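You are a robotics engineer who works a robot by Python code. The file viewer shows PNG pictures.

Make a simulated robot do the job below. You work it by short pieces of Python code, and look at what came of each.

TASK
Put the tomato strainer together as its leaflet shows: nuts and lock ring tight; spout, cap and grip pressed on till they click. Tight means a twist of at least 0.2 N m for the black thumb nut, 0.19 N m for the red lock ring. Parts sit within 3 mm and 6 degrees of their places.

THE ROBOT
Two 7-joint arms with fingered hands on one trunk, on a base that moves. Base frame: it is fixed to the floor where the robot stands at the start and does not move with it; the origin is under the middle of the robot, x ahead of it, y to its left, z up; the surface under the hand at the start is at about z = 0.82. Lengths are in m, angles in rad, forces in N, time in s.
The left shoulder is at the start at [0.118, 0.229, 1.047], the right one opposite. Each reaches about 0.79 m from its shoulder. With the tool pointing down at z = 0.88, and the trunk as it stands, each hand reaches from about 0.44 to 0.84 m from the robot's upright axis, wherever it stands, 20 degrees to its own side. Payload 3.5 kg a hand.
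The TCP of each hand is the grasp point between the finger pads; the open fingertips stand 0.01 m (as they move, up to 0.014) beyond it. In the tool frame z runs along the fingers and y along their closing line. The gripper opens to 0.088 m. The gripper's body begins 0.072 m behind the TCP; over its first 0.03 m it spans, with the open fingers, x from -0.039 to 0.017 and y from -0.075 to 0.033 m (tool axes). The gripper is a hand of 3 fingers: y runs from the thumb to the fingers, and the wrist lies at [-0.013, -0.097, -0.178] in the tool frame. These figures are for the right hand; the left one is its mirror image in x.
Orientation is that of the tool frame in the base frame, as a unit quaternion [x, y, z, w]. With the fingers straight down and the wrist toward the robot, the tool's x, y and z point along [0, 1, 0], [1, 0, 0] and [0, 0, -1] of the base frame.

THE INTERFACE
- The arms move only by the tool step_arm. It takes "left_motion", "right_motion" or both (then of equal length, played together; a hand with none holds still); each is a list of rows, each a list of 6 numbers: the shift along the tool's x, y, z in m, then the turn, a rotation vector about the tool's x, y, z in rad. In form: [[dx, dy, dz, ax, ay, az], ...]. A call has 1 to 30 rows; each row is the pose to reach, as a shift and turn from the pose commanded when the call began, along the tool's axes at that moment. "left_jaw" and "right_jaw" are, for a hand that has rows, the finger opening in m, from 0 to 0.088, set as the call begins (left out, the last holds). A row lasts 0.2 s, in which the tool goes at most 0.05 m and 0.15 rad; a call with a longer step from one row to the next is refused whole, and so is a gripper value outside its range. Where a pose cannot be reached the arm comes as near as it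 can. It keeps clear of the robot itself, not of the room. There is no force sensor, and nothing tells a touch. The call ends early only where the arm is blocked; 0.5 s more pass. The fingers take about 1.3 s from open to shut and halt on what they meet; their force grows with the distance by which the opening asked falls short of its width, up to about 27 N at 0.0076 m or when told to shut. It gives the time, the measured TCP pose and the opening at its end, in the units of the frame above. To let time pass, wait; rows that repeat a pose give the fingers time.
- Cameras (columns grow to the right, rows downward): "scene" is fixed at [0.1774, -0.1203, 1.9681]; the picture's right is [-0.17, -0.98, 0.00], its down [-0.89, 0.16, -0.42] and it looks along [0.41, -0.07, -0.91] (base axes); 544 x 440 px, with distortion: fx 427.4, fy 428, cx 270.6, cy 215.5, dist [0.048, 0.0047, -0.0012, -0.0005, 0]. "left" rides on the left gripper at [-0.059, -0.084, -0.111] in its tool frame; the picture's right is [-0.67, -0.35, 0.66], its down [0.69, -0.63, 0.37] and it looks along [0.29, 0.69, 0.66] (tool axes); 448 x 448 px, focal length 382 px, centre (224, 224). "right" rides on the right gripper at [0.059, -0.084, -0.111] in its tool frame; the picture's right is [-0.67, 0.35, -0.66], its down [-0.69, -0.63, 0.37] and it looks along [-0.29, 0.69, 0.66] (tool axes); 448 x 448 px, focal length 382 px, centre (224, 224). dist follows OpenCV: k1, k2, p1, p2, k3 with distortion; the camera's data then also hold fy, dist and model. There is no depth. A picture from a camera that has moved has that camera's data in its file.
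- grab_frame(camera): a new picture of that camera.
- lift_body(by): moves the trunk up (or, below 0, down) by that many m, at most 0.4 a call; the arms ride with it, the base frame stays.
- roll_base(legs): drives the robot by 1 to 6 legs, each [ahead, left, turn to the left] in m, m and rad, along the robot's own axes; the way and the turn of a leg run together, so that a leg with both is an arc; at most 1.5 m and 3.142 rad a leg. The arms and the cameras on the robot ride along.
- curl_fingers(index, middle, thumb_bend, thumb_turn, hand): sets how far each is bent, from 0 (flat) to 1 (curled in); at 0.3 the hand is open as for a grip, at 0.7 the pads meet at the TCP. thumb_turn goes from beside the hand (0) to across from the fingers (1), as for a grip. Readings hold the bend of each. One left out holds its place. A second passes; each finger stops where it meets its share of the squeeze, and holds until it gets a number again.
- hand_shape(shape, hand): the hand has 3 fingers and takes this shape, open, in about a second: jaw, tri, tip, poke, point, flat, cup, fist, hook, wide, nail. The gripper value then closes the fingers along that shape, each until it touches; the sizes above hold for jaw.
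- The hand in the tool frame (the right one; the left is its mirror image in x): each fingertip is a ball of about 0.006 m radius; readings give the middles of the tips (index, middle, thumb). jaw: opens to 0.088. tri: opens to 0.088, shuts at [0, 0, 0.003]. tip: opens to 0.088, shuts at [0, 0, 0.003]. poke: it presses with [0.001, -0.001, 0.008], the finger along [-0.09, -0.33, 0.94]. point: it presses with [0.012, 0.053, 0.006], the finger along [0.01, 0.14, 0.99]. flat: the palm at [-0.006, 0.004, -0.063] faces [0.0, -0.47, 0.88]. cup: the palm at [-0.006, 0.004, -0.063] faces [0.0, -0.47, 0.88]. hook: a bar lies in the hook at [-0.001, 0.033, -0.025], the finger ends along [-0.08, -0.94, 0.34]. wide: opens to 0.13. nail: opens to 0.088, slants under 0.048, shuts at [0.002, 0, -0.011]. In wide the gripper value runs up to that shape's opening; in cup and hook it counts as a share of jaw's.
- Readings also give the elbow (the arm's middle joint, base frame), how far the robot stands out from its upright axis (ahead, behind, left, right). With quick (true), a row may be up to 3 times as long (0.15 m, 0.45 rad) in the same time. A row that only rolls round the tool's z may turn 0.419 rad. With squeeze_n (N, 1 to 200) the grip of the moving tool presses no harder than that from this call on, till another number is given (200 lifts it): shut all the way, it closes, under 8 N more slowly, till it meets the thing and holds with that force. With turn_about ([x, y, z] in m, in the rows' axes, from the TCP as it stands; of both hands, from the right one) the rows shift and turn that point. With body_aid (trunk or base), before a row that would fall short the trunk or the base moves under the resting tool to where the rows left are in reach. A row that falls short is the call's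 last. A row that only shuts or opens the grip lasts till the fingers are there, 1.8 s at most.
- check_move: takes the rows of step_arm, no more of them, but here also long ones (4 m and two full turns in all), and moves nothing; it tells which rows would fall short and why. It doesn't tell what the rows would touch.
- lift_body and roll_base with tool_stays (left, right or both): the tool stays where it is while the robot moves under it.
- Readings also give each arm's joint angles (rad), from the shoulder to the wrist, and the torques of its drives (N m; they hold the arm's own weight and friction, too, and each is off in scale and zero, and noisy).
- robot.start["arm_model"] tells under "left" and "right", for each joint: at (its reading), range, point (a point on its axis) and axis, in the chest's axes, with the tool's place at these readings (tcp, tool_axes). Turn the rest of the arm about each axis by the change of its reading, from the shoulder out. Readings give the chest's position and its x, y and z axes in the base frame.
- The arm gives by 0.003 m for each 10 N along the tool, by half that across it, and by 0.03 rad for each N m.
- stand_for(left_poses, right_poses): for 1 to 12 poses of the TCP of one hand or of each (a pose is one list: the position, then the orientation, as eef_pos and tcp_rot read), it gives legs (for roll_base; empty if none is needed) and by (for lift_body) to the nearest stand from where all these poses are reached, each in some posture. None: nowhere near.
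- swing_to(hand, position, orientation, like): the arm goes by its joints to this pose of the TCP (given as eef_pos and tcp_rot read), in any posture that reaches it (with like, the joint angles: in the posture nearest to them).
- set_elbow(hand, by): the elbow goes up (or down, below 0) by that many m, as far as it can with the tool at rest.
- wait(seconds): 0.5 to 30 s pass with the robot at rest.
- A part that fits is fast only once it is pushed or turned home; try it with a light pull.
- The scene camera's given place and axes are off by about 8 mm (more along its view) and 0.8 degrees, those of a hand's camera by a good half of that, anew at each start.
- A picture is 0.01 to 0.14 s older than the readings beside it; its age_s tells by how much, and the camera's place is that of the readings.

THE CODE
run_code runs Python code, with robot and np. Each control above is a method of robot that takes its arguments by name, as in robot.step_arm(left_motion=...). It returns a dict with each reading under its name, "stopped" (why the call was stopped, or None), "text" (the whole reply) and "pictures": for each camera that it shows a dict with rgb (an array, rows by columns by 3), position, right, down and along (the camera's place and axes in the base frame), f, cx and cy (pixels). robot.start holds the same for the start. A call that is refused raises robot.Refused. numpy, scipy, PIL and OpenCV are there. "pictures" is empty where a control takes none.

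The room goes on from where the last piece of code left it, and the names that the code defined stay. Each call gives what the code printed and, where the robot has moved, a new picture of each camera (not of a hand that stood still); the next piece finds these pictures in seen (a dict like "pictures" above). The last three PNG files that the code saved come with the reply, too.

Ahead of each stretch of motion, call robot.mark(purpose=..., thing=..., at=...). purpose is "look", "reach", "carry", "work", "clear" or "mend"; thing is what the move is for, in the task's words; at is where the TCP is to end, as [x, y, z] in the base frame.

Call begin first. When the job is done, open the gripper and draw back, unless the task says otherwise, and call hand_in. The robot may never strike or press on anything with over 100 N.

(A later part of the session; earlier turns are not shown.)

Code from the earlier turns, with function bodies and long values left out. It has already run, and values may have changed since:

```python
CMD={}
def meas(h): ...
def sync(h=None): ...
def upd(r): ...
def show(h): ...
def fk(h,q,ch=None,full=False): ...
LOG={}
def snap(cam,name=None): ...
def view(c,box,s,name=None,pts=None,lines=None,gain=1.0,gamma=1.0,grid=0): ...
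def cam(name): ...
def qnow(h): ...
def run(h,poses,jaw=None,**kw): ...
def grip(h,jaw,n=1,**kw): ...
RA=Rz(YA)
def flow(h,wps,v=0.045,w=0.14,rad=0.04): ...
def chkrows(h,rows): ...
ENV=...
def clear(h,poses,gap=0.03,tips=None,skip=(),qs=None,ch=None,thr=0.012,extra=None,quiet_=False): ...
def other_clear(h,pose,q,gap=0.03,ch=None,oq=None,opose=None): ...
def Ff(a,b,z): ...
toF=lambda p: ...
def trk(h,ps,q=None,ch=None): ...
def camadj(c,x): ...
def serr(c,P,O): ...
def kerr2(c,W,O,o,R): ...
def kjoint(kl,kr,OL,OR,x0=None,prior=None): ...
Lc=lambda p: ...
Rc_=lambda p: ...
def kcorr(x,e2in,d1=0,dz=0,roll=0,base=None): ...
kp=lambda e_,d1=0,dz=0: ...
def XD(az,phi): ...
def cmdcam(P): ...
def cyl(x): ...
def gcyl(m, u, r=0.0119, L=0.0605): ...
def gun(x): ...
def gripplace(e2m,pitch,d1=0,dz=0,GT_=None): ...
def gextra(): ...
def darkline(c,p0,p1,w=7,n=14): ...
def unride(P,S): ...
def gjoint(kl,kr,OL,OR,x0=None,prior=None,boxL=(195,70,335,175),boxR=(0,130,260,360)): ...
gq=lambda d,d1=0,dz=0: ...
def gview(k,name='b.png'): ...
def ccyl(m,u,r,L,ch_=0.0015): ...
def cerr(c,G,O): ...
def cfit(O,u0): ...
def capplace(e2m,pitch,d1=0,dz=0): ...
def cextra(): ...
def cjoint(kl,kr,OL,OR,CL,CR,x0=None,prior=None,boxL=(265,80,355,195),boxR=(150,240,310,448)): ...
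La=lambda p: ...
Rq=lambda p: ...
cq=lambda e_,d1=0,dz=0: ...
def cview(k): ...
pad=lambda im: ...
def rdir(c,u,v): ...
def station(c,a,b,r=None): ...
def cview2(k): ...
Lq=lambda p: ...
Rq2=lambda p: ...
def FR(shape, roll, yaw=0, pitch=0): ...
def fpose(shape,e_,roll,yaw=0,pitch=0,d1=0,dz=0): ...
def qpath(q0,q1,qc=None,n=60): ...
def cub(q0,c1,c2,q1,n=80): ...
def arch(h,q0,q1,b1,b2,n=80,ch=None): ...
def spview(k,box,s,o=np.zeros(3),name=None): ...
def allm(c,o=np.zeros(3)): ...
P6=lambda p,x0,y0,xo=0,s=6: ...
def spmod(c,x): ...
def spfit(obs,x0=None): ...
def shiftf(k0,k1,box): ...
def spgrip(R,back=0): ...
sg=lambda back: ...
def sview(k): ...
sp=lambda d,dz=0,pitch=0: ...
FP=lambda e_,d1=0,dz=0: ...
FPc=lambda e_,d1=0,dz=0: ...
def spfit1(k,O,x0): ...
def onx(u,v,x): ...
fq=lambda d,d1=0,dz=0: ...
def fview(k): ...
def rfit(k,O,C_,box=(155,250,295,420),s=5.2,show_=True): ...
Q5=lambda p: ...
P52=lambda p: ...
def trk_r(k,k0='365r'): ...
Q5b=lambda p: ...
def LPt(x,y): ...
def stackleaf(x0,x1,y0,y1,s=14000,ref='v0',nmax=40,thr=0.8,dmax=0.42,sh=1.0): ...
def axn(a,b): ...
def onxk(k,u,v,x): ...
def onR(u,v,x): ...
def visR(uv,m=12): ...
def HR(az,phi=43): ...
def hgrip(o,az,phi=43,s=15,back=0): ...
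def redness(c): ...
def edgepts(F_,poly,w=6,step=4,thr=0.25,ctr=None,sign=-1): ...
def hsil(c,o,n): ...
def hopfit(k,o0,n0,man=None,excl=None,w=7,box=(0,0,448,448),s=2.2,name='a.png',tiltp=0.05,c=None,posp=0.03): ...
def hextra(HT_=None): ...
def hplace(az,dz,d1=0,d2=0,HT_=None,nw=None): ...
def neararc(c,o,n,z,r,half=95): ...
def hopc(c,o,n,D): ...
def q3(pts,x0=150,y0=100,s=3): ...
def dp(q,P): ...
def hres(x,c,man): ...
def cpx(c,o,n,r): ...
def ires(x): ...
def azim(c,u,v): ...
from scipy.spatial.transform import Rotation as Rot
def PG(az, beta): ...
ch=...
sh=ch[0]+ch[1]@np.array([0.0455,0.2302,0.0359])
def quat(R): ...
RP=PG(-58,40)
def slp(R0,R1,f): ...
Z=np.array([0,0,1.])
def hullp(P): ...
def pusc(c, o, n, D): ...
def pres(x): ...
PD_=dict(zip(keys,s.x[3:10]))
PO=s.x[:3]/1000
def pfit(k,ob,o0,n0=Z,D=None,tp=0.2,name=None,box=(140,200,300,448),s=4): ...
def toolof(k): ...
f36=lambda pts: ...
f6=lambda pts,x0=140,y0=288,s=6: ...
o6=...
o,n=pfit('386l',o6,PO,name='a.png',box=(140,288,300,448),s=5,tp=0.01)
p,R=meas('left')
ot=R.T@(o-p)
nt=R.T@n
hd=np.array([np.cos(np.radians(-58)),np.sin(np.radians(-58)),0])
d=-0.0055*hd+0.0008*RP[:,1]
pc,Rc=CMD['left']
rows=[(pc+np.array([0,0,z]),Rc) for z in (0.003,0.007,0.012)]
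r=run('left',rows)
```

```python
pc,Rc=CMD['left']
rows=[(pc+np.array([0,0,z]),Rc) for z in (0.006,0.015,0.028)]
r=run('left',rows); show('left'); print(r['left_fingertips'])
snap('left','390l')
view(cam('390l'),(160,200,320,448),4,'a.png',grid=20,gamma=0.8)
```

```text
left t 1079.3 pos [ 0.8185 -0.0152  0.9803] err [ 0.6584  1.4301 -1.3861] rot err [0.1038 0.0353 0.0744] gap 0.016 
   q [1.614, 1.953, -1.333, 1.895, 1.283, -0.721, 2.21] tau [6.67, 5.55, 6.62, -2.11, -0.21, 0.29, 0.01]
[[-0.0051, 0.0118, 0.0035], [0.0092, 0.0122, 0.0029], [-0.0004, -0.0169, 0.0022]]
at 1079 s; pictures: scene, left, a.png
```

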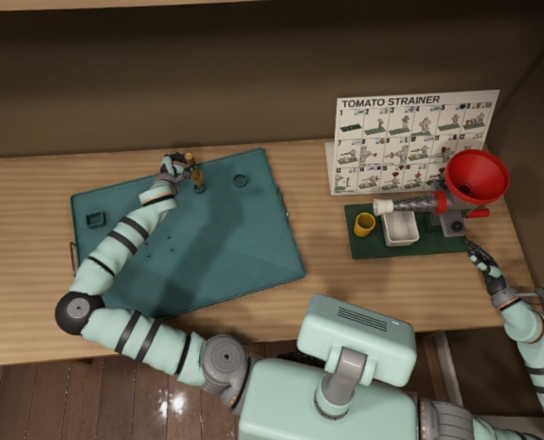

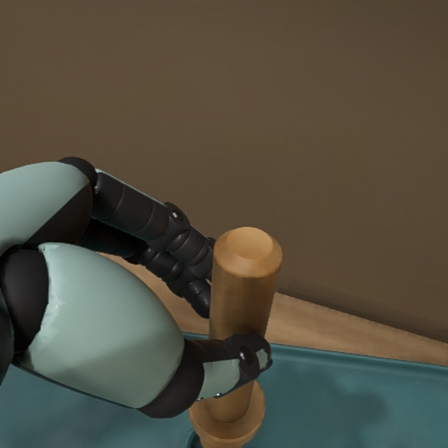

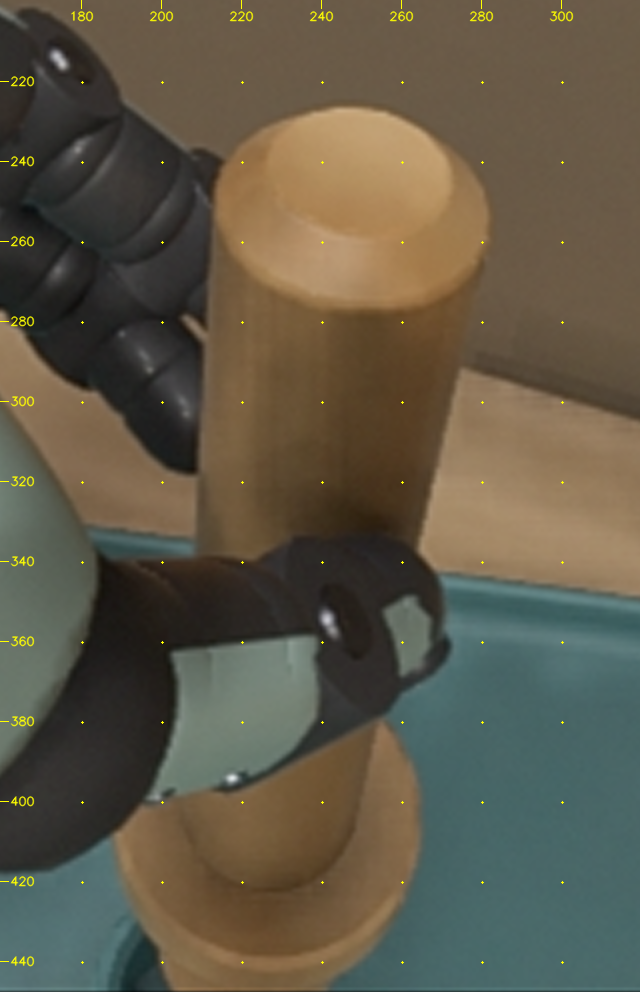

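```python
f4=lambda pts: f6(pts,160,200,4)
o9={'top':f4([(268,170),(295,125),(350,107),(410,125),(452,180),(425,222),(365,237),(295,218)]),'ch':f4([(215,195),(228,250),(280,295),(360,311),(440,295),(489,222),(470,160),(240,145)]),'h':f4([(205,350),(197,540),(468,340),(425,510),(372,750)]),'j':f4([(185,830),(215,872),(275,889),(330,865),(355,820)]),'ct':f4([(420,810),(400,885),(345,940),(280,956),(200,938),(140,880),(395,745)]),'l':f4([(168,978),(332,980)])}
p,R=meas('left')
o,n=pfit('390l',o9,PO+[0,0,0.04],name='a.png',box=(160,200,320,448),s=4)
PT=(R.T@(o-p),R.T@n); print(PT)
def pplace(az,dz,d1=0,d2=0,PT_=None,hb=None):
    # pusher bottom dz mm above hopper floor
    PT_=PT_ or PT
    R=PG(az,40); n=R@PT_[1]; ax=np.cross(n,Z); R=Rot.from_rotvec(ax/np.linalg.norm(ax)*np.arcsin(np.linalg.norm(ax))).as_matrix()@R
    hb=Ff(0,-2,93) if hb is None else hb
    col=hb+RA@np.array([d1,d2,dz+PD_['Lb']])/1000
    return col-R@PT_[0],R
def pextra():
    P=[];rr=[]
    for z,r_ in [(-30,13),(-15,13),(-4,19),(20,11),(40,11),(60,11),(80,11),(97,11)]:
        P.append(PT[0]+PT[1]*z/1000); rr.append(r_/1000)
    return np.array(P),np.array(rr)
for az in (-100,-92,-85):
    for dz,d1,d2 in ((95,-30,70),(60,-12,28),(10,0,0),(-34,0,0)):
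        P=pplace(az,dz,d1,d2); print(az,dz,np.round(toF(P[0])),round(np.linalg.norm(P[0]+P[1]@np.array([0.013,-0.097,-0.178])-sh),3))
```

```text
390l rms 0.84 collar [ 0.8204 -0.0209  0.9092] tilt [-0.9  1.3]
(array([ 0.0506, -0.0014,  0.0502]), array([-0.7466, -0.0004, -0.6652]))
-100 95 [-28.  72. 301.] 0.56
-100 60 [-10.  30. 266.] 0.579
-100 10 [  2.   2. 216.] 0.582
-100 -34 [  2.   2. 172.] 0.565
-92 95 [-29.  72. 301.] 0.561
-92 60 [-11.  30. 266.] 0.58
-92 10 [  1.   2. 216.] 0.583
-92 -34 [  1.   2. 172.] 0.567
-85 95 [-29.  72. 301.] 0.565
-85 60 [-11.  30. 266.] 0.584
-85 10 [  1.   2. 216.] 0.588
-85 -34 [  1.   2. 172.] 0.571
at 1079 s; pictures: a.png
```

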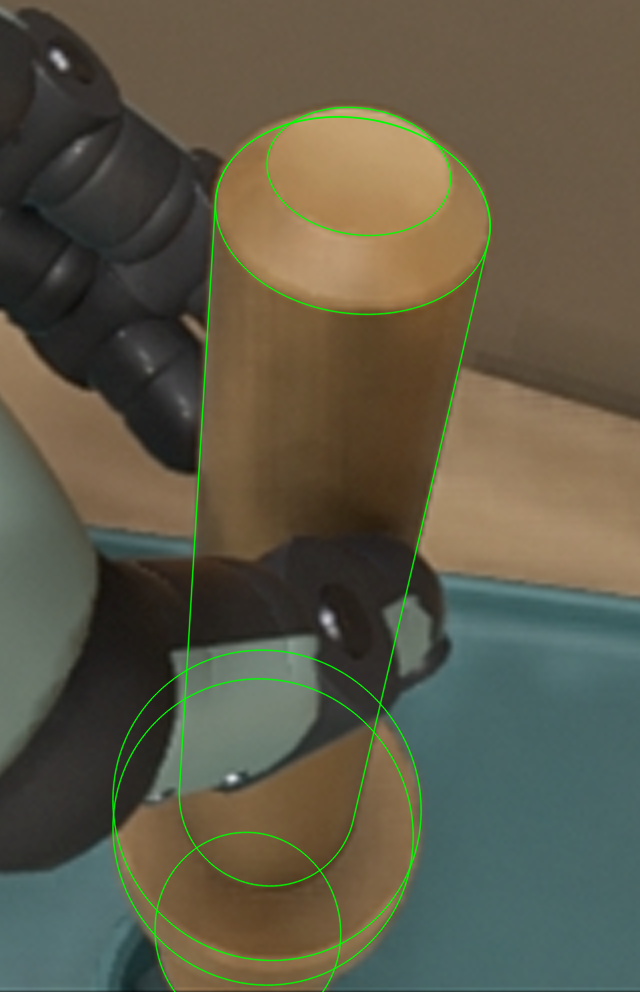

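```python
for k in ('pusher','pushcollar'): ENV.pop(k,None)
pc,Rc=CMD['left']
L1=pplace(-96,93,-28,66)
up_=(pc+np.array([-0.015,-0.02,0.04]),Rc)
m1=(Ff(45,430,225),slp(Rc,L1[1],0.45))
m2=(Ff(-20,170,305),slp(Rc,L1[1],0.88))
rows=flow('left',[up_,m1,m2,L1],v=0.036,w=0.1,rad=0.08)
print(len(rows))
Q=trk('left',rows,qnow('left'),ch)
Q=Q[0] if isinstance(Q,tuple) else Q
for (p,R),q in zip(rows,Q):
    q=q[0] if isinstance(q,tuple) else q
    print(np.round(toF(p)),np.round(q,2),np.round(fk('left',q,ch,True)[2][3],2))
clear('left',rows,gap=0.02,ch=ch,thr=0.05,extra=pextra())
print(chkrows('left',rows))
rows2=rows+[pplace(-96,60,-12,28),pplace(-96,30,-3,7),pplace(-96,10),pplace(-96,-12),pplace(-96,-34)]
print(len(rows2),chkrows('left',rows2))
```

```text
22
trk n 22 maxerr 0.0 min margin 0.41 max dq 0.18 end [ 2.48  0.32 -0.94  0.83  1.67 -1.61  2.2 ]
[168. 666.  41.] [ 1.63  1.96 -1.29  1.93  1.33 -0.79  2.22] [0.42 0.22 1.11]
[157. 646.  66.] [ 1.67  1.96 -1.23  1.97  1.41 -0.9   2.23] [0.42 0.22 1.12]
[144. 621.  87.] [ 1.71  1.94 -1.17  2.    1.48 -1.    2.25] [0.43 0.22 1.12]
[131. 596. 106.] [ 1.75  1.91 -1.12  2.03  1.54 -1.1   2.28] [0.43 0.21 1.12]
[117. 570. 124.] [ 1.79  1.87 -1.06  2.05  1.6  -1.2   2.31] [0.44 0.21 1.12]
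[104. 544. 143.] [ 1.83  1.81 -1.02  2.06  1.66 -1.31  2.35] [0.46 0.2  1.12]
[ 91. 519. 161.] [ 1.89  1.75 -0.98  2.06  1.72 -1.41  2.4 ] [0.47 0.18 1.12]
[ 77. 493. 180.] [ 1.95  1.67 -0.96  2.05  1.77 -1.51  2.44] [0.48 0.17 1.13]
[ 65. 466. 197.] [ 2.02  1.59 -0.96  2.03  1.82 -1.6   2.49] [0.5  0.15 1.14]
[ 53. 438. 214.] [ 2.1   1.51 -0.97  2.    1.86 -1.66  2.53] [0.51 0.13 1.15]
[ 42. 409. 228.] [ 2.17  1.42 -1.    1.96  1.88 -1.71  2.56] [0.52 0.1  1.16]
[ 33. 378. 240.] [ 2.23  1.33 -1.03  1.91  1.9  -1.73  2.59] [0.53 0.08 1.17]
[ 24. 347. 251.] [ 2.29  1.24 -1.05  1.85  1.9  -1.74  2.6 ] [0.53 0.05 1.18]
[ 16. 315. 261.] [ 2.33  1.15 -1.08  1.78  1.9  -1.73  2.59] [0.53 0.02 1.19]
[  8. 283. 270.] [ 2.37  1.05 -1.09  1.7   1.89 -1.73  2.58] [ 0.53 -0.    1.2 ]
[  0. 251. 280.] [ 2.4   0.96 -1.09  1.6   1.88 -1.72  2.56] [ 0.53 -0.03  1.21]
[ -8. 218. 289.] [ 2.42  0.86 -1.09  1.5   1.87 -1.72  2.52] [ 0.52 -0.06  1.21]
[-14. 185. 297.] [ 2.44  0.75 -1.07  1.38  1.85 -1.71  2.48] [ 0.51 -0.09  1.22]
[-20. 152. 302.] [ 2.45  0.64 -1.05  1.25  1.82 -1.69  2.42] [ 0.5  -0.13  1.22]
[-23. 118. 302.] [ 2.46  0.52 -1.02  1.1   1.77 -1.67  2.35] [ 0.49 -0.16  1.21]
[-26.  83. 300.] [ 2.47  0.39 -0.98  0.93  1.71 -1.63  2.26] [ 0.47 -0.19  1.21]
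[-27.  68. 299.] [ 2.48  0.32 -0.94  0.83  1.67 -1.61  2.2 ] [ 0.46 -0.21  1.2 ]
clear: [(19.1, 'hopband', 21, 'held'), (35.2, 'hopon', 21, 'held')]
left 22 rows: every row is in reach
True
left 27 rows: left hand would fall short: row 24, 25, 26 (row 24: the arm would meet the robot's body; short by 0.028 m and 0.0 rad; the last pose is in reach with the trunk moved by 0.05 m; with body_aid the robot looks for a place from which the rows are in reach)
27 False
at 1079 s; pictures: scene
```

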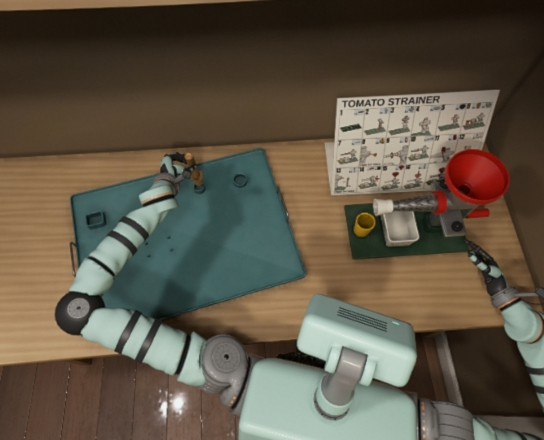

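```python
def plan(az):
    pc,Rc=CMD['left']
    L1=pplace(az,93,-28,66)
    up_=(pc+np.array([-0.015,-0.02,0.04]),Rc)
    m1=(Ff(45,430,225),slp(Rc,L1[1],0.45))
    m2=(Ff(-20,170,305),slp(Rc,L1[1],0.88))
    rows=flow('left',[up_,m1,m2,L1],v=0.036,w=0.1,rad=0.08)
    return rows,rows+[pplace(az,60,-12,28),pplace(az,30,-3,7),pplace(az,10),pplace(az,-12),pplace(az,-34)]
for az in (-80,-88,-104,-112,-120,-128):
    a,b=plan(az); P=pplace(az,10)
    print(az,round(np.linalg.norm(P[0]+P[1]@np.array([0.013,-0.097,-0.178])-sh),3)); chkrows('left',b)
```

```text
-80 0.593
left 27 rows: left hand would fall short: row 23, 24, 25, 26, 27 (row 23: the arm would meet the robot's body; short by 0.04 m and 0.0 rad; no clear posture reaches the last pose from here; it does with the base 0.1 m ahead and 0.0 to the left; it does with the tool turned by [-0.262, -0.052, 0.0] rad about the base axes; with body_aid the robot looks for a place from which the rows are in reach)
-88 0.586
left 27 rows: left hand would fall short: row 23, 24, 25, 26, 27 (row 23: the arm would meet the robot's body; short by 0.009 m and 0.0 rad; the last pose is in reach with the trunk moved by 0.05 m; with body_aid the robot looks for a place from which the rows are in reach)
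-104 0.583
left 27 rows: left hand would fall short: row 24, 25 (row 24: the arm would meet the robot's body; short by 0.019 m and 0.0 rad; another posture of the arm reaches the last pose; with body_aid the robot looks for a place from which the rows are in reach)
-112 0.588
left 27 rows: left hand would fall short: row 23, 24, 25, 26 (row 23: the arm would meet the robot's body; short by 0.005 m and 0.0 rad; another posture of the arm reaches the last pose; with body_aid the robot looks for a place from which the rows are in reach)
-120 0.597
left 27 rows: left hand would fall short: row 23, 24, 25, 26 (row 23: the arm would meet the robot's body; short by 0.022 m and 0.0 rad; another posture of the arm reaches the last pose; with body_aid the robot looks for a place from which the rows are in reach)
-128 0.609
left 27 rows: left hand would fall short: row 23, 24, 25, 26, 27 (row 23: the arm is stretched; short by 0.053 m and 0.0 rad; no clear posture reaches the last pose from here; it does with the base 0.1 m ahead and 0.0 to the left; it does with the tool turned by [-0.209, -0.279, 0.384] rad about the base axes; with body_aid the robot looks for a place from which the rows are in reach)
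at 1079 s; pictures: scene
```

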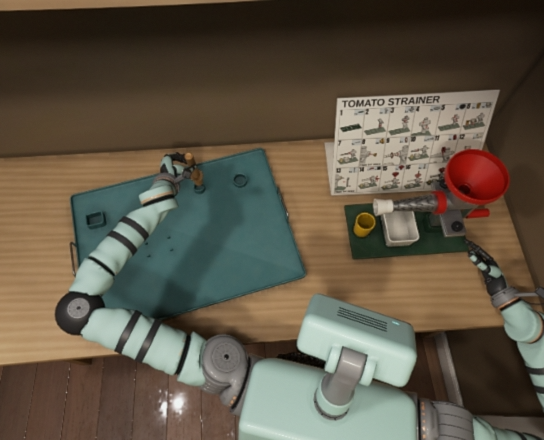

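```python
for az in (-96,-104,-110):
    print('az',az)
    a,b=plan(az)
    for i in (23,24,25):
        chkrows('left',b[:i])
    ps=[list(map(float,np.r_[P,quat(R)])) for P,R in b[21:]]
    print(robot.stand_for(left_poses=ps)['text'])
```

```text
az -96
left 23 rows: every row is in reach
left 24 rows: left hand would fall short: row 24 (row 24: the arm would meet the robot's body; short by 0.028 m and 0.0 rad; the last pose is in reach with the trunk moved by 0.1 m; with body_aid the robot looks for a place from which the rows are in reach)
left 25 rows: left hand would fall short: row 24, 25 (row 24: the arm would meet the robot's body; short by 0.028 m and 0.0 rad; the last pose is in reach with the trunk moved by 0.1 m; with body_aid the robot looks for a place from which the rows are in reach)
legs: [[0.075, -0.15, 0.0]]
by: 0.0
az -104
left 23 rows: every row is in reach
left 24 rows: left hand would fall short: row 24 (row 24: the arm would meet the robot's body; short by 0.019 m and 0.0 rad; the last pose is in reach with the trunk moved by 0.1 m; with body_aid the robot looks for a place from which the rows are in reach)
left 25 rows: left hand would fall short: row 24, 25 (row 24: the arm would meet the robot's body; short by 0.019 m and 0.0 rad; the last pose is in reach with the trunk moved by 0.1 m; with body_aid the robot looks for a place from which the rows are in reach)
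legs: [[0.075, -0.15, 0.0]]
by: 0.0
az -110
left 23 rows: every row is in reach
left 24 rows: left hand would fall short: row 24 (row 24: the arm would meet the robot's body; short by 0.028 m and 0.0 rad; the last pose is in reach with the trunk moved by 0.1 m; with body_aid the robot looks for a place from which the rows are in reach)
left 25 rows: left hand would fall short: row 24, 25 (row 24: the arm would meet the robot's body; short by 0.028 m and 0.0 rad; the last pose is in reach with the trunk moved by 0.1 m; with body_aid the robot looks for a place from which the rows are in reach)
legs: [[0.075, -0.15, 0.0]]
by: 0.0
at 1079 s; pictures: scene
```

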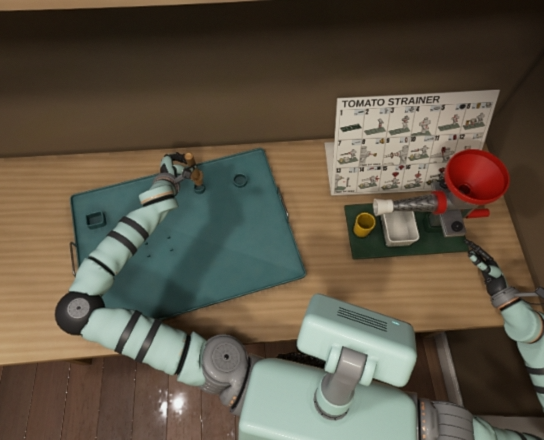

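```python
print(type(LOG),len(LOG)); print(str(LOG[-1])[:300] if isinstance(LOG,list) else list(LOG)[:5])
print({k:robot.start[k] for k in robot.start if 'chest' in k or 'trunk' in k})
B0=np.array([0.0741,-0.1938,0])
for th in (0.1,0.15,0.2,0.25):
    Rz=Rot.from_euler('z',th).as_matrix()
    az=-100
    tp=[pplace(az,93,-28,66),pplace(az,60,-12,28),pplace(az,30,-3,7),pplace(az,10),pplace(az,-12),pplace(az,-34)]
    tp=[(B0+Rz@(p-B0),Rz@R) for p,R in tp]
    pc,Rc=CMD['left']
    rr=flow('left',[(pc+np.array([-0.015,-0.02,0.04]),Rc),(Ff(45,430,225),slp(Rc,tp[0][1],0.5)),tp[0]],v=0.036,w=0.1,rad=0.08)
    print(th); chkrows('left',rr+tp[1:])
```

```text
<class 'dict'> 617
['0l', '0r', '0s', '1r', '1l']
{'trunk travel left (down, up)': [-0.114, 0.34], 'chest position': [0.0636, -0.0018, 1.0261], 'chest axes': [[0.9532, 0.0002, -0.3024], [0.0, 1.0, 0.0008], [0.3024, -0.0008, 0.9532]]}
0.1
left 25 rows: every row is in reach
0.15
left 24 rows: every row is in reach
0.2
left 23 rows: every row is in reach
0.25
left 22 rows: every row is in reach
at 1079 s; pictures: scene
```

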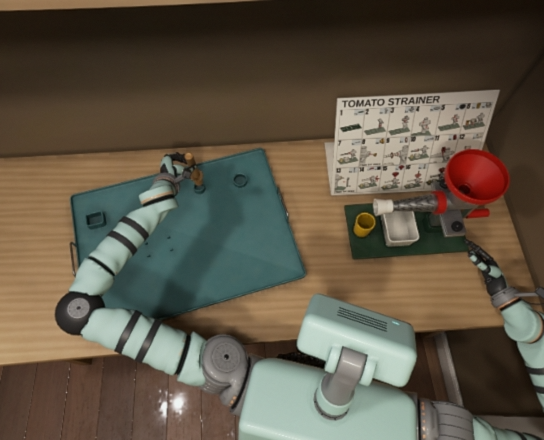

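```python
robot.mark(purpose='carry',thing='wooden pusher',at=[float(x) for x in Ff(0,0,174)])
r=robot.lift_body(by=0.15)
upd(r); sync()
print(r['text'])
ch=(np.array(r['chest position']),np.array(r['chest axes']).T)
sh=ch[0]+ch[1]@np.array([0.0455,0.2302,0.0359]); print('shoulder',sh,toF(sh))
snap('left','391l'); snap('right','391r'); snap('scene','391s')
view(cam('391l'),(160,200,320,448),4,'a.png',grid=20,gamma=0.8); view(cam('391r'),(0,0,448,448),2,'b.png')
```

```text
t: 1081.6
left_eef_pos: [0.8196, -0.0144, 1.128]
left_tcp_rot: [0.44, 0.792, -0.204, 0.371]
left_finger_gap: 0.0152
left_shape: jaw
left_bend: [0.63, 0.65, 0.6, 1.0]
left_fingertips: [[-0.0046, 0.0131, 0.004], [0.0092, 0.0122, 0.0029], [-0.001, -0.0168, 0.0025]]
left_joint angles: [1.031, 1.609, -0.859, 1.639, 1.267, -0.824, 2.103]
left_joint torques: [9.64, 9.73, 7.03, -0.89, -0.3, 0.25, -0.01]
left_elbow: [0.4207, 0.2245, 1.2292]
right_eef_pos: [0.4386, -0.65, 1.1538]
right_tcp_rot: [0.557, 0.01, 0.621, -0.552]
right_finger_gap: 0.0475
right_shape: tip
right_bend: [0.47, 0.93, 0.49, 1.0]
right_fingertips: [[-0.0001, 0.0303, 0.0026], [-0.0066, -0.0032, -0.0406], [-0.0008, -0.0319, 0.0017]]
right_joint angles: [0.204, 1.18, 0.03, 2.019, -1.447, 0.445, -1.415]
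right_joint torques: [5.28, 12.16, 5.09, 1.79, 0.01, -0.6, -0.04]
right_elbow: [-0.0341, -0.7077, 1.0688]
trunk travel left (down, up): [-0.259, 0.195]
robot x, y, heading: [0.0741, -0.1938, -0.395]
stands out: [0.637, 0.265, 0.584, 0.591]
chest position: [0.0786, -0.1959, 1.1812]
chest axes: [[0.9151, -0.3892, -0.1052], [0.3913, 0.9202, -0.0002], [0.0969, -0.041, 0.9944]]
shoulder [ 0.2138 -0.0033  1.2121] [-428.9986  622.2442  255.0663]
at 1082 s; pictures: scene, right, left, a.png, b.png
```

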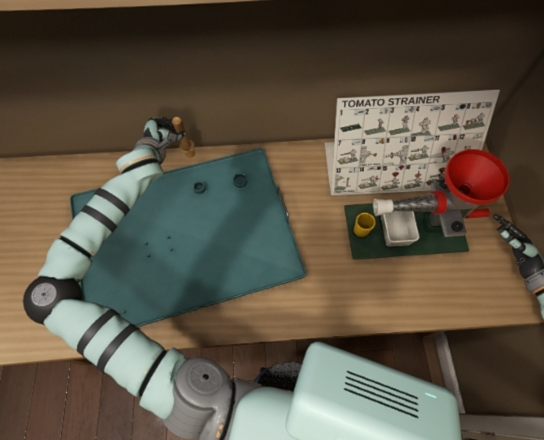

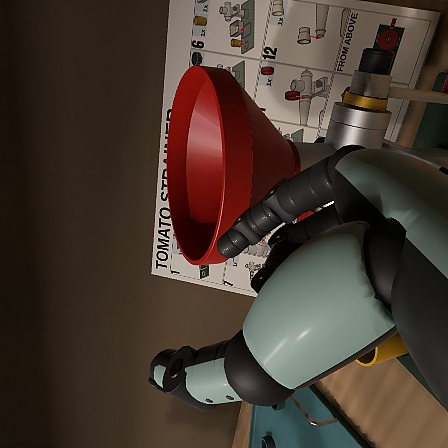

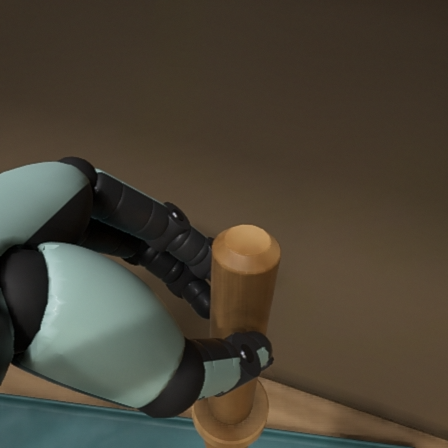

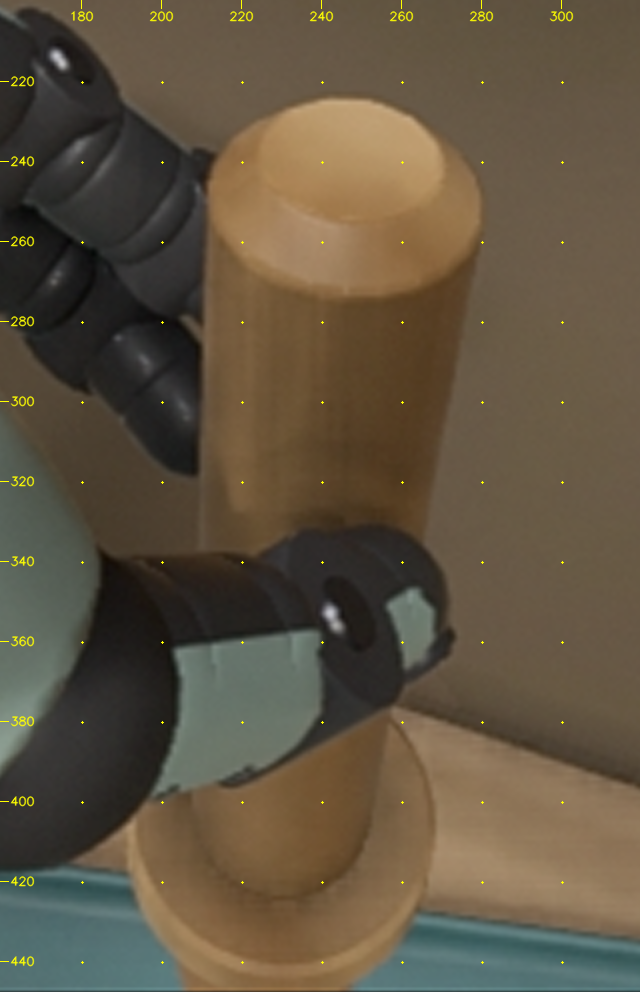

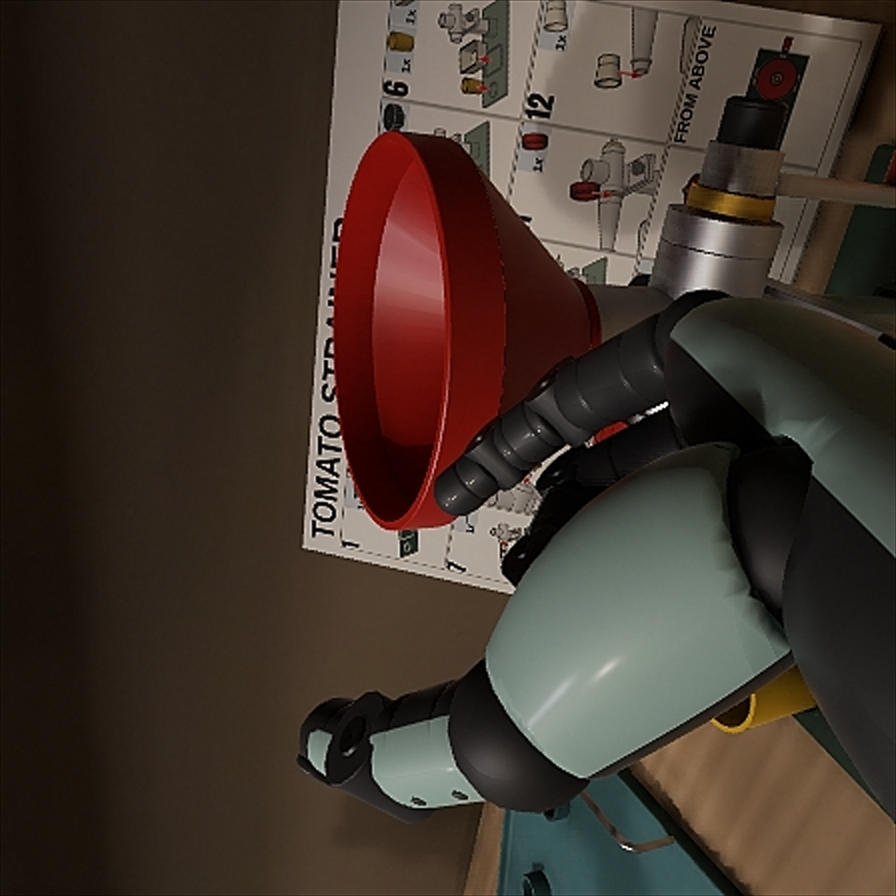

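```python
oa={'top':f4([(260,162),(287,116),(343,97),(403,115),(444,168),(418,208),(358,221),(288,205)]),'ch':f4([(208,185),(222,240),(275,282),(355,297),(435,282),(482,215),(462,150),(232,137)]),'h':f4([(203,350),(200,540),(463,340),(428,520),(385,750)]),'j':f4([(197,835),(228,880),(287,898),(342,873),(368,825)]),'ct':f4([(435,825),(412,895),(358,948),(292,964),(212,946),(150,888),(408,748)]),'l':f4([(182,982),(350,982)])}
p,R=meas('left')
o,n=pfit('391l',oa,p+R@PT[0],name='a.png',box=(160,200,320,448),s=4)
PT=(R.T@(o-p),R.T@n); print(PT)
for az in (-100,):
  for th in (0,0.1,0.15,0.2,0.25):
    Rz=Rot.from_euler('z',th).as_matrix()
    tp=[pplace(az,93,-28,66),pplace(az,60,-12,28),pplace(az,30,-3,7),pplace(az,10),pplace(az,-12),pplace(az,-34)]
    tp=[(B0+Rz@(p_-B0),Rz@R_) for p_,R_ in tp]
    pc,Rc=CMD['left']
    rr=flow('left',[(Ff(45,430,265),slp(Rc,tp[0][1],0.5)),tp[0]],v=0.036,w=0.1,rad=0.08)
    print(th,[round(np.linalg.norm(P[0]+P[1]@np.array([0.013,-0.097,-0.178])-sh),3) for P in tp]); chkrows('left',rr+tp[1:])
```

```text
391l rms 0.79 collar [ 0.821  -0.0219  1.0576] tilt [-0.4  2.7]
(array([ 0.0495, -0.003 ,  0.0506]), array([-0.738 ,  0.0224, -0.6745]))
0 [np.float64(0.536), np.float64(0.567), np.float64(0.583), np.float64(0.588), np.float64(0.586), np.float64(0.584)]
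left 25 rows: every row is in reach
0.1 [np.float64(0.515), np.float64(0.545), np.float64(0.561), np.float64(0.566), np.float64(0.564), np.float64(0.562)]
left 23 rows: every row is in reach
0.15 [np.float64(0.504), np.float64(0.534), np.float64(0.55), np.float64(0.555), np.float64(0.553), np.float64(0.551)]
left 22 rows: every row is in reach
0.2 [np.float64(0.493), np.float64(0.523), np.float64(0.539), np.float64(0.544), np.float64(0.541), np.float64(0.54)]
left 22 rows: every row is in reach
0.25 [np.float64(0.482), np.float64(0.512), np.float64(0.528), np.float64(0.532), np.float64(0.53), np.float64(0.528)]
left 21 rows: every row is in reach
at 1082 s; pictures: scene, a.png
```

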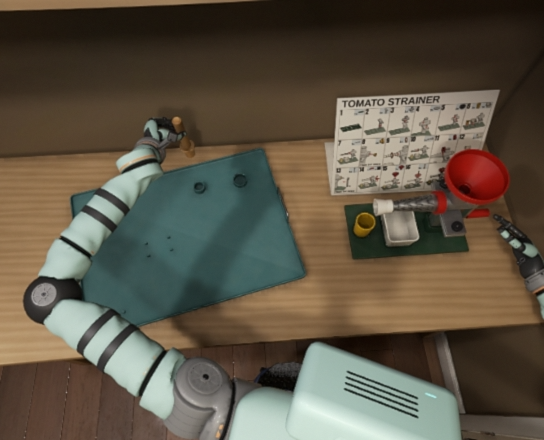

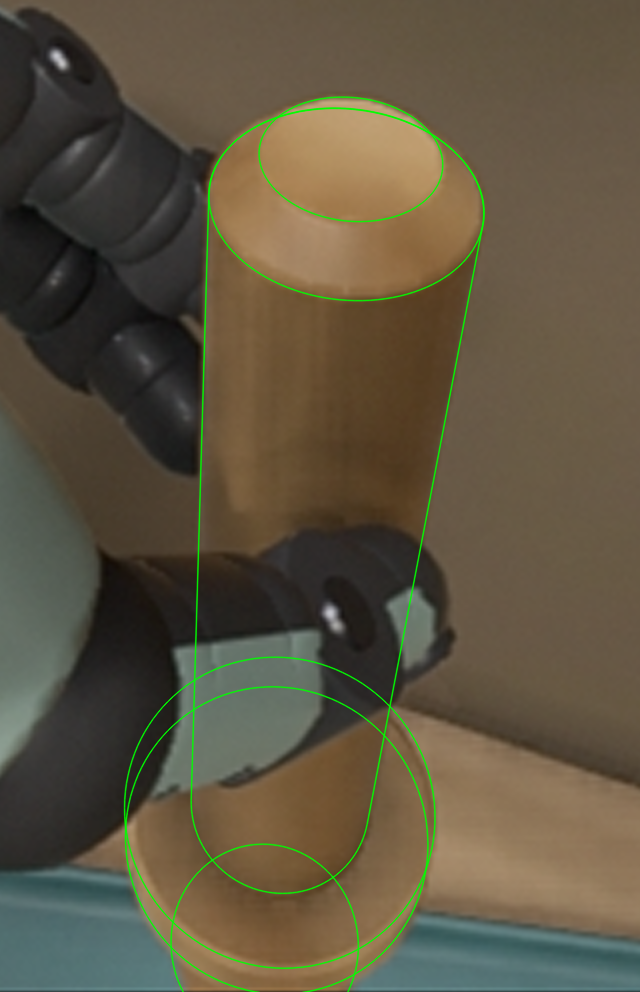

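```python
for az in (-100,-106):
  for e in (4,8):
    tp=[pplace(az,93,-28,66),pplace(az,60,-12,28),pplace(az,30,e*0.6,-e*0.8),pplace(az,10,e*0.6,-e*0.8),pplace(az,-12,e*0.6,-e*0.8),pplace(az,-34,e*0.6,-e*0.8)]
    pc,Rc=CMD['left']
    rr=flow('left',[(Ff(45,430,265),slp(Rc,tp[0][1],0.5)),tp[0]],v=0.036,w=0.1,rad=0.08)
    print(az,e,[round(float(np.linalg.norm(P[0]+P[1]@np.array([0.013,-0.097,-0.178])-sh)),3) for P in tp]); chkrows('left',rr+tp[1:])
az=-102
L1=pplace(az,93,-28,66)
rows=flow('left',[(Ff(45,430,265),slp(Rc,L1[1],0.45)),(Ff(-15,170,305),slp(Rc,L1[1],0.88)),L1],v=0.036,w=0.1,rad=0.08)
tail=[pplace(az,60,-12,28),pplace(az,30,-3,7),pplace(az,10),pplace(az,-12),pplace(az,-34)]
Q=trk('left',rows+tail,qnow('left'),ch); Q=Q[0] if isinstance(Q,tuple) else Q
for P,q in zip(rows+tail,Q):
    q=q[0] if isinstance(q,tuple) else q
    print(np.round(toF(P[0])),np.round(q,2),np.round(fk('left',q,ch,True)[2][3],2),other_clear('left',P,q,gap=0.02,ch=ch))
clear('left',rows,gap=0.02,ch=ch,thr=0.05,extra=pextra())
clear('left',tail,gap=0.02,ch=ch,thr=0.05,qs=Q[-5:])
```

```text
-100 4 [0.536, 0.567, 0.594, 0.592, 0.59, 0.588]
left 25 rows: left hand would fall short: row 22, 23 (row 22: the arm is stretched; short by 0.008 m and 0.0 rad; another posture of the arm reaches the last pose; with body_aid the robot looks for a place from which the rows are in reach)
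-100 8 [0.536, 0.567, 0.598, 0.596, 0.594, 0.592]
left 25 rows: left hand would fall short: row 22, 23, 24 (row 22: the arm would meet the robot's body; short by 0.014 m and 0.0 rad; another posture of the arm reaches the last pose; with body_aid the robot looks for a place from which the rows are in reach)
-106 4 [0.539, 0.57, 0.597, 0.595, 0.592, 0.591]
left 25 rows: left hand would fall short: row 22, 23, 24 (row 22: the arm is stretched; short by 0.01 m and 0.0 rad; another posture of the arm reaches the last pose; with body_aid the robot looks for a place from which the rows are in reach)
-106 8 [0.539, 0.57, 0.601, 0.599, 0.596, 0.595]
left 25 rows: left hand would fall short: row 22, 23, 24, 25 (row 22: the arm would meet the robot's body; short by 0.015 m and 0.0 rad; the last pose is in reach with the trunk moved by -0.05 m; with body_aid the robot looks for a place from which the rows are in reach)
trk n 25 maxerr 0.0 min margin 0.36 max dq 0.27 end [ 1.77 -0.04 -0.99  0.61  1.11 -0.92  1.85]
[166. 661. 177.] [ 1.03  1.61 -0.84  1.7   1.26 -0.87  2.15] [0.42 0.22 1.23] (np.float64(0.368), 'upper', 'upper')
[151. 632. 188.] [ 1.06  1.6  -0.82  1.77  1.27 -0.94  2.19] [0.43 0.22 1.23] (np.float64(0.368), 'upper', 'upper')
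[135. 602. 200.] [ 1.09  1.58 -0.79  1.84  1.29 -1.01  2.23] [0.43 0.22 1.23] (np.float64(0.368), 'upper', 'upper')
[120. 573. 211.] [ 1.12  1.56 -0.77  1.89  1.31 -1.09  2.27] [0.44 0.21 1.23] (np.float64(0.368), 'upper', 'upper')
[104. 543. 222.] [ 1.17  1.52 -0.76  1.94  1.33 -1.17  2.3 ] [0.45 0.2  1.23] (np.float64(0.367), 'upper', 'upper')
[ 89. 514. 233.] [ 1.22  1.47 -0.75  1.98  1.36 -1.26  2.34] [0.46 0.19 1.23] (np.float64(0.367), 'upper', 'upper')
[ 74. 484. 244.] [ 1.27  1.41 -0.75  2.    1.39 -1.34  2.38] [0.47 0.17 1.23] (np.float64(0.367), 'upper', 'upper')
[ 60. 454. 254.] [ 1.33  1.34 -0.76  2.01  1.42 -1.41  2.41] [0.48 0.16 1.23] (np.float64(0.367), 'upper', 'upper')
[ 48. 422. 263.] [ 1.39  1.26 -0.78  2.01  1.44 -1.48  2.45] [0.49 0.13 1.23] (np.float64(0.366), 'upper', 'upper')
[ 37. 390. 270.] [ 1.45  1.18 -0.8   1.98  1.45 -1.52  2.47] [0.5  0.11 1.23] (np.float64(0.366), 'upper', 'upper')
[ 28. 356. 276.] [ 1.51  1.09 -0.82  1.95  1.45 -1.56  2.48] [0.51 0.08 1.23] (np.float64(0.366), 'upper', 'upper')
[ 20. 323. 282.] [ 1.55  0.99 -0.84  1.89  1.44 -1.57  2.47] [0.52 0.05 1.24] (np.float64(0.337), 'thumbtip', 'thumbtip')
[ 12. 289. 287.] [ 1.6   0.9  -0.85  1.83  1.43 -1.58  2.46] [0.52 0.02 1.24] (np.float64(0.305), 'thumbtip', 'thumbtip')
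[  5. 255. 292.] [ 1.64  0.81 -0.87  1.76  1.42 -1.58  2.44] [ 0.52 -0.01  1.24] (np.float64(0.275), 'thumbtip', 'thumbtip')
[ -3. 221. 297.] [ 1.68  0.71 -0.87  1.67  1.41 -1.56  2.4 ] [ 0.52 -0.04  1.24] (np.float64(0.246), 'thumbtip', 'thumbtip')
[-10. 187. 300.] [ 1.71  0.62 -0.88  1.57  1.39 -1.54  2.35] [ 0.51 -0.07  1.25] (np.float64(0.217), 'thumbtip', 'thumbtip')
[-16. 153. 302.] [ 1.74  0.52 -0.88  1.46  1.36 -1.51  2.29] [ 0.51 -0.1   1.25] (np.float64(0.191), 'thumbtip', 'thumbtip')
[-21. 118. 302.] [ 1.77  0.41 -0.87  1.32  1.33 -1.46  2.22] [ 0.49 -0.13  1.25] (np.float64(0.166), 'thumbtip', 'thumbtip')
[-24.  83. 300.] [ 1.81  0.31 -0.87  1.17  1.3  -1.39  2.13] [ 0.48 -0.16  1.25] (np.float64(0.145), 'thumbtip', 'thumbtip')
[-26.  68. 299.] [ 1.83  0.25 -0.87  1.09  1.29 -1.36  2.08] [ 0.47 -0.17  1.25] (np.float64(0.137), 'thumbtip', 'thumbtip')
[-10.  30. 266.] [ 1.85  0.11 -0.88  0.81  1.22 -1.18  1.94] [ 0.44 -0.21  1.24] (np.float64(0.109), 'thumbtip', 'indextip')
[ -1.   9. 236.] [ 1.87 -0.   -0.9   0.61  1.19 -1.04  1.83] [ 0.42 -0.23  1.23] (np.float64(0.094), 'thumbtip', 'indextip')
[  2.   2. 216.] [ 1.86 -0.05 -0.92  0.53  1.18 -0.98  1.78] [ 0.41 -0.24  1.23] (np.float64(0.087), 'thumbtip', 'indextip')
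[  2.   2. 194.] [ 1.81 -0.04 -0.95  0.58  1.14 -0.95  1.82] [ 0.41 -0.24  1.21] (np.float64(0.08), 'thumbtip', 'indextip')
[  2.   2. 172.] [ 1.77 -0.04 -0.99  0.61  1.11 -0.92  1.85] [ 0.42 -0.23  1.2 ] (np.float64(0.074), 'thumb', 'indextip')
clear: [(19.1, 'hopband', 19, 'held'), (35.2, 'hopon', 19, 'held')]
clear: [(-8.7, 'hopband', 4, 'middletip'), (7.3, 'hopon', 4, 'middletip')]
at 1082 s; pictures: scene
```

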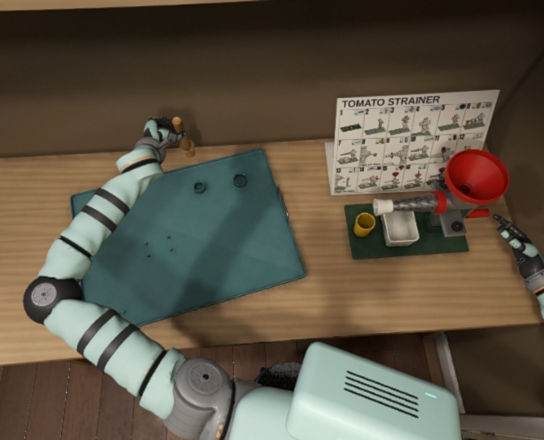

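```python
r=robot.roll_base(legs=[[0,0,-0.13]])
upd(r); sync()
print(r['stopped'],r['text'][-420:])
ch=(np.array(r['chest position']),np.array(r['chest axes']).T)
sh=ch[0]+ch[1]@np.array([0.0455,0.2302,0.0359]); print('shoulder',sh,toF(sh))
snap('left','392l'); snap('right','392r'); snap('scene','392s')
view(cam('392l'),(160,200,320,448),4,'a.png',grid=20,gamma=0.8)
sv={k:ENV.pop(k) for k in ('hopon','hopband')}
for i in range(16):
    a0,a1=2*np.pi*i/16,2*np.pi*(i+1)/16
    ENV['rim%d'%i]=('c',Ff(67*np.cos(a0),67*np.sin(a0)-2,163),Ff(67*np.cos(a1),67*np.sin(a1)-2,163),0.003,0.003)
pc,Rc=CMD['left']; az=-100
L1=pplace(az,93,-28,66)
rows=flow('left',[(Ff(45,400,268),slp(Rc,L1[1],0.4)),(Ff(-15,170,305),slp(Rc,L1[1],0.88)),L1],v=0.036,w=0.1,rad=0.08)
tail=[pplace(az,60,-12,28),pplace(az,30,-3,7),pplace(az,10,5,-6),pplace(az,-12,5,-6),pplace(az,-34,5,-6)]
Q=trk('left',rows+tail,qnow('left'),ch); Q=Q[0] if isinstance(Q,tuple) else Q
print(np.round(toF(pc)),len(rows))
clear('left',rows+tail,gap=0.02,ch=ch,thr=0.03,extra=pextra())
clear('left',tail[-1:],gap=0.05,ch=ch,thr=0.03,qs=Q[-1:])
chkrows('left',rows+tail)
```

```text
None , 1.18, 0.031, 2.019, -1.445, 0.447, -1.419]
right_joint torques: [4.74, 11.71, 4.89, 1.24, 0.07, -0.51, -0.02]
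right_elbow: [-0.098, -0.6895, 1.0701]
trunk travel left (down, up): [-0.259, 0.196]
robot x, y, heading: [0.0723, -0.1931, -0.533]
stands out: [0.637, 0.262, 0.583, 0.591]
chest position: [0.0791, -0.1969, 1.1829]
chest axes: [[0.8574, -0.5038, -0.1052], [0.5066, 0.8622, 0.0001], [0.0906, -0.0534, 0.9945]]
shoulder [ 0.238  -0.0233  1.2138] [-402.7733  604.9856  256.839 ]
trk n 23 maxerr 0.0 min margin 0.44 max dq 0.21 end [ 1.64  0.16 -0.94  0.89  0.97 -1.12  2.09]
[201. 582. 172.] 18
clear: [(-25.3, 'inlet', 22, 'held'), (3.8, 'barrel', 22, 'held'), (13.4, 'rim1', 22, 'middle'), (13.8, 'rim0', 22, 'middle'), (19.4, 'rim4', 17, 'held'), (19.4, 'rim5', 17, 'held'), (20.1, 'rim2', 22, 'middle'), (23.5, 'rim15', 22, 'middletip'), (24.4, 'rim6', 18, 'held'), (24.9, 'rim3', 18, 'held'), (25.8, 'collar', 22, 'held'), (25.9, 'lring', 22, 'held')]
clear: [(9.7, 'rim0', 0, 'middletip'), (10.5, 'rim1', 0, 'middletip'), (15.7, 'rim15', 0, 'middletip'), (20.9, 'rim2', 0, 'middle'), (22.2, 'rim14', 0, 'indextip')]
left 23 rows: every row is in reach
at 1083 s; pictures: scene, right, left, a.png
```

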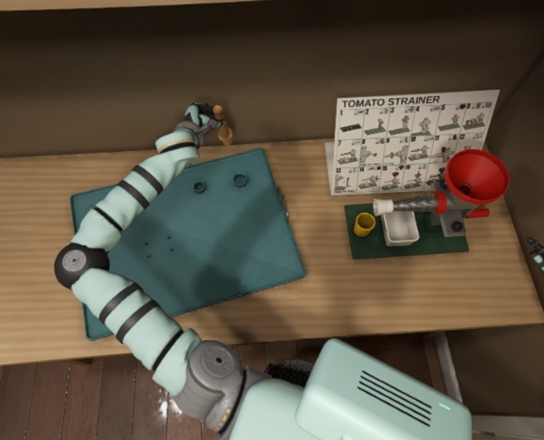

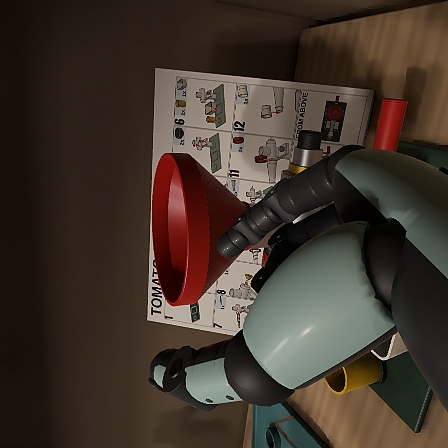

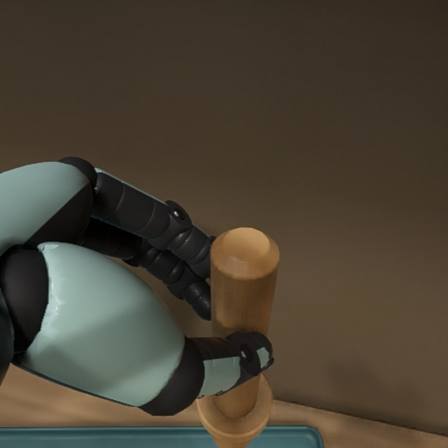

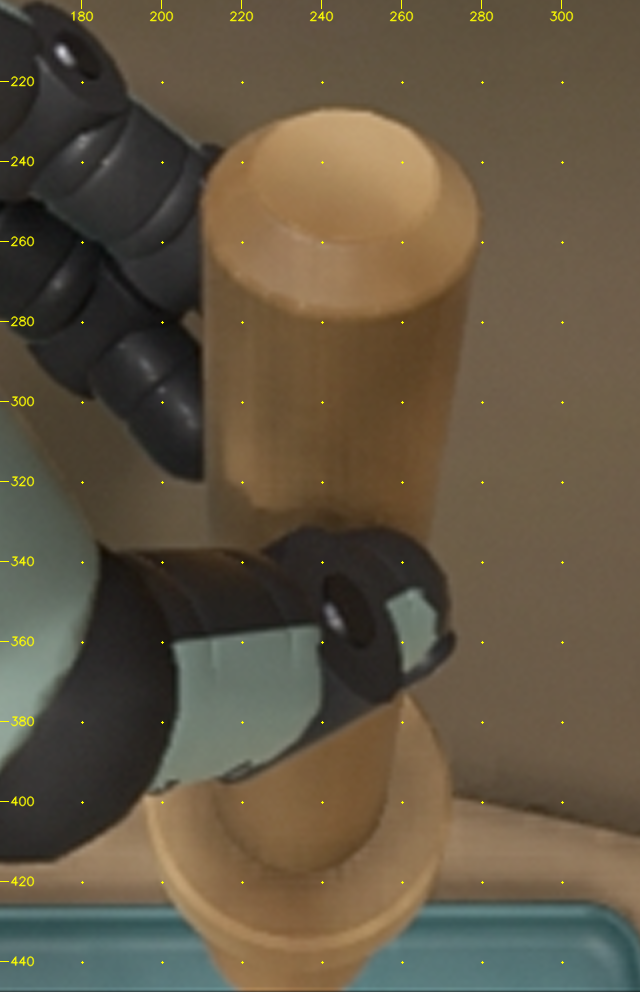

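```python
r=run('left',rows); show('left'); print(r['stopped'],'out of reach' in r['text'],r['left_fingertips'],r['left_elbow'])
snap('left','393l'); snap('right','393r'); snap('scene','393s')
view(cam('393l'),(148,198,448,448),3.3,'a.png',grid=20,gamma=0.8); view(cam('393r'),(0,100,300,400),3,'b.png',grid=20,gamma=0.8)
```

```text
left t 1087.8 pos [ 0.5532 -0.5986  1.2558] err [-0.5109 -0.4267  0.0423] rot err [-0.2393 -0.0538 -0.2865] gap 0.0139 
   q [1.799, 0.476, -0.963, 1.304, 1.319, -1.428, 2.29] tau [15.42, 5.18, 5.89, -0.34, -0.36, 0.19, -0.04]
None False [[-0.0061, 0.0111, 0.0041], [0.0083, 0.0116, 0.0027], [-0.0011, -0.0176, 0.0029]] [0.5068, -0.1745, 1.2626]
at 1088 s; pictures: scene, left, a.png, b.png
```

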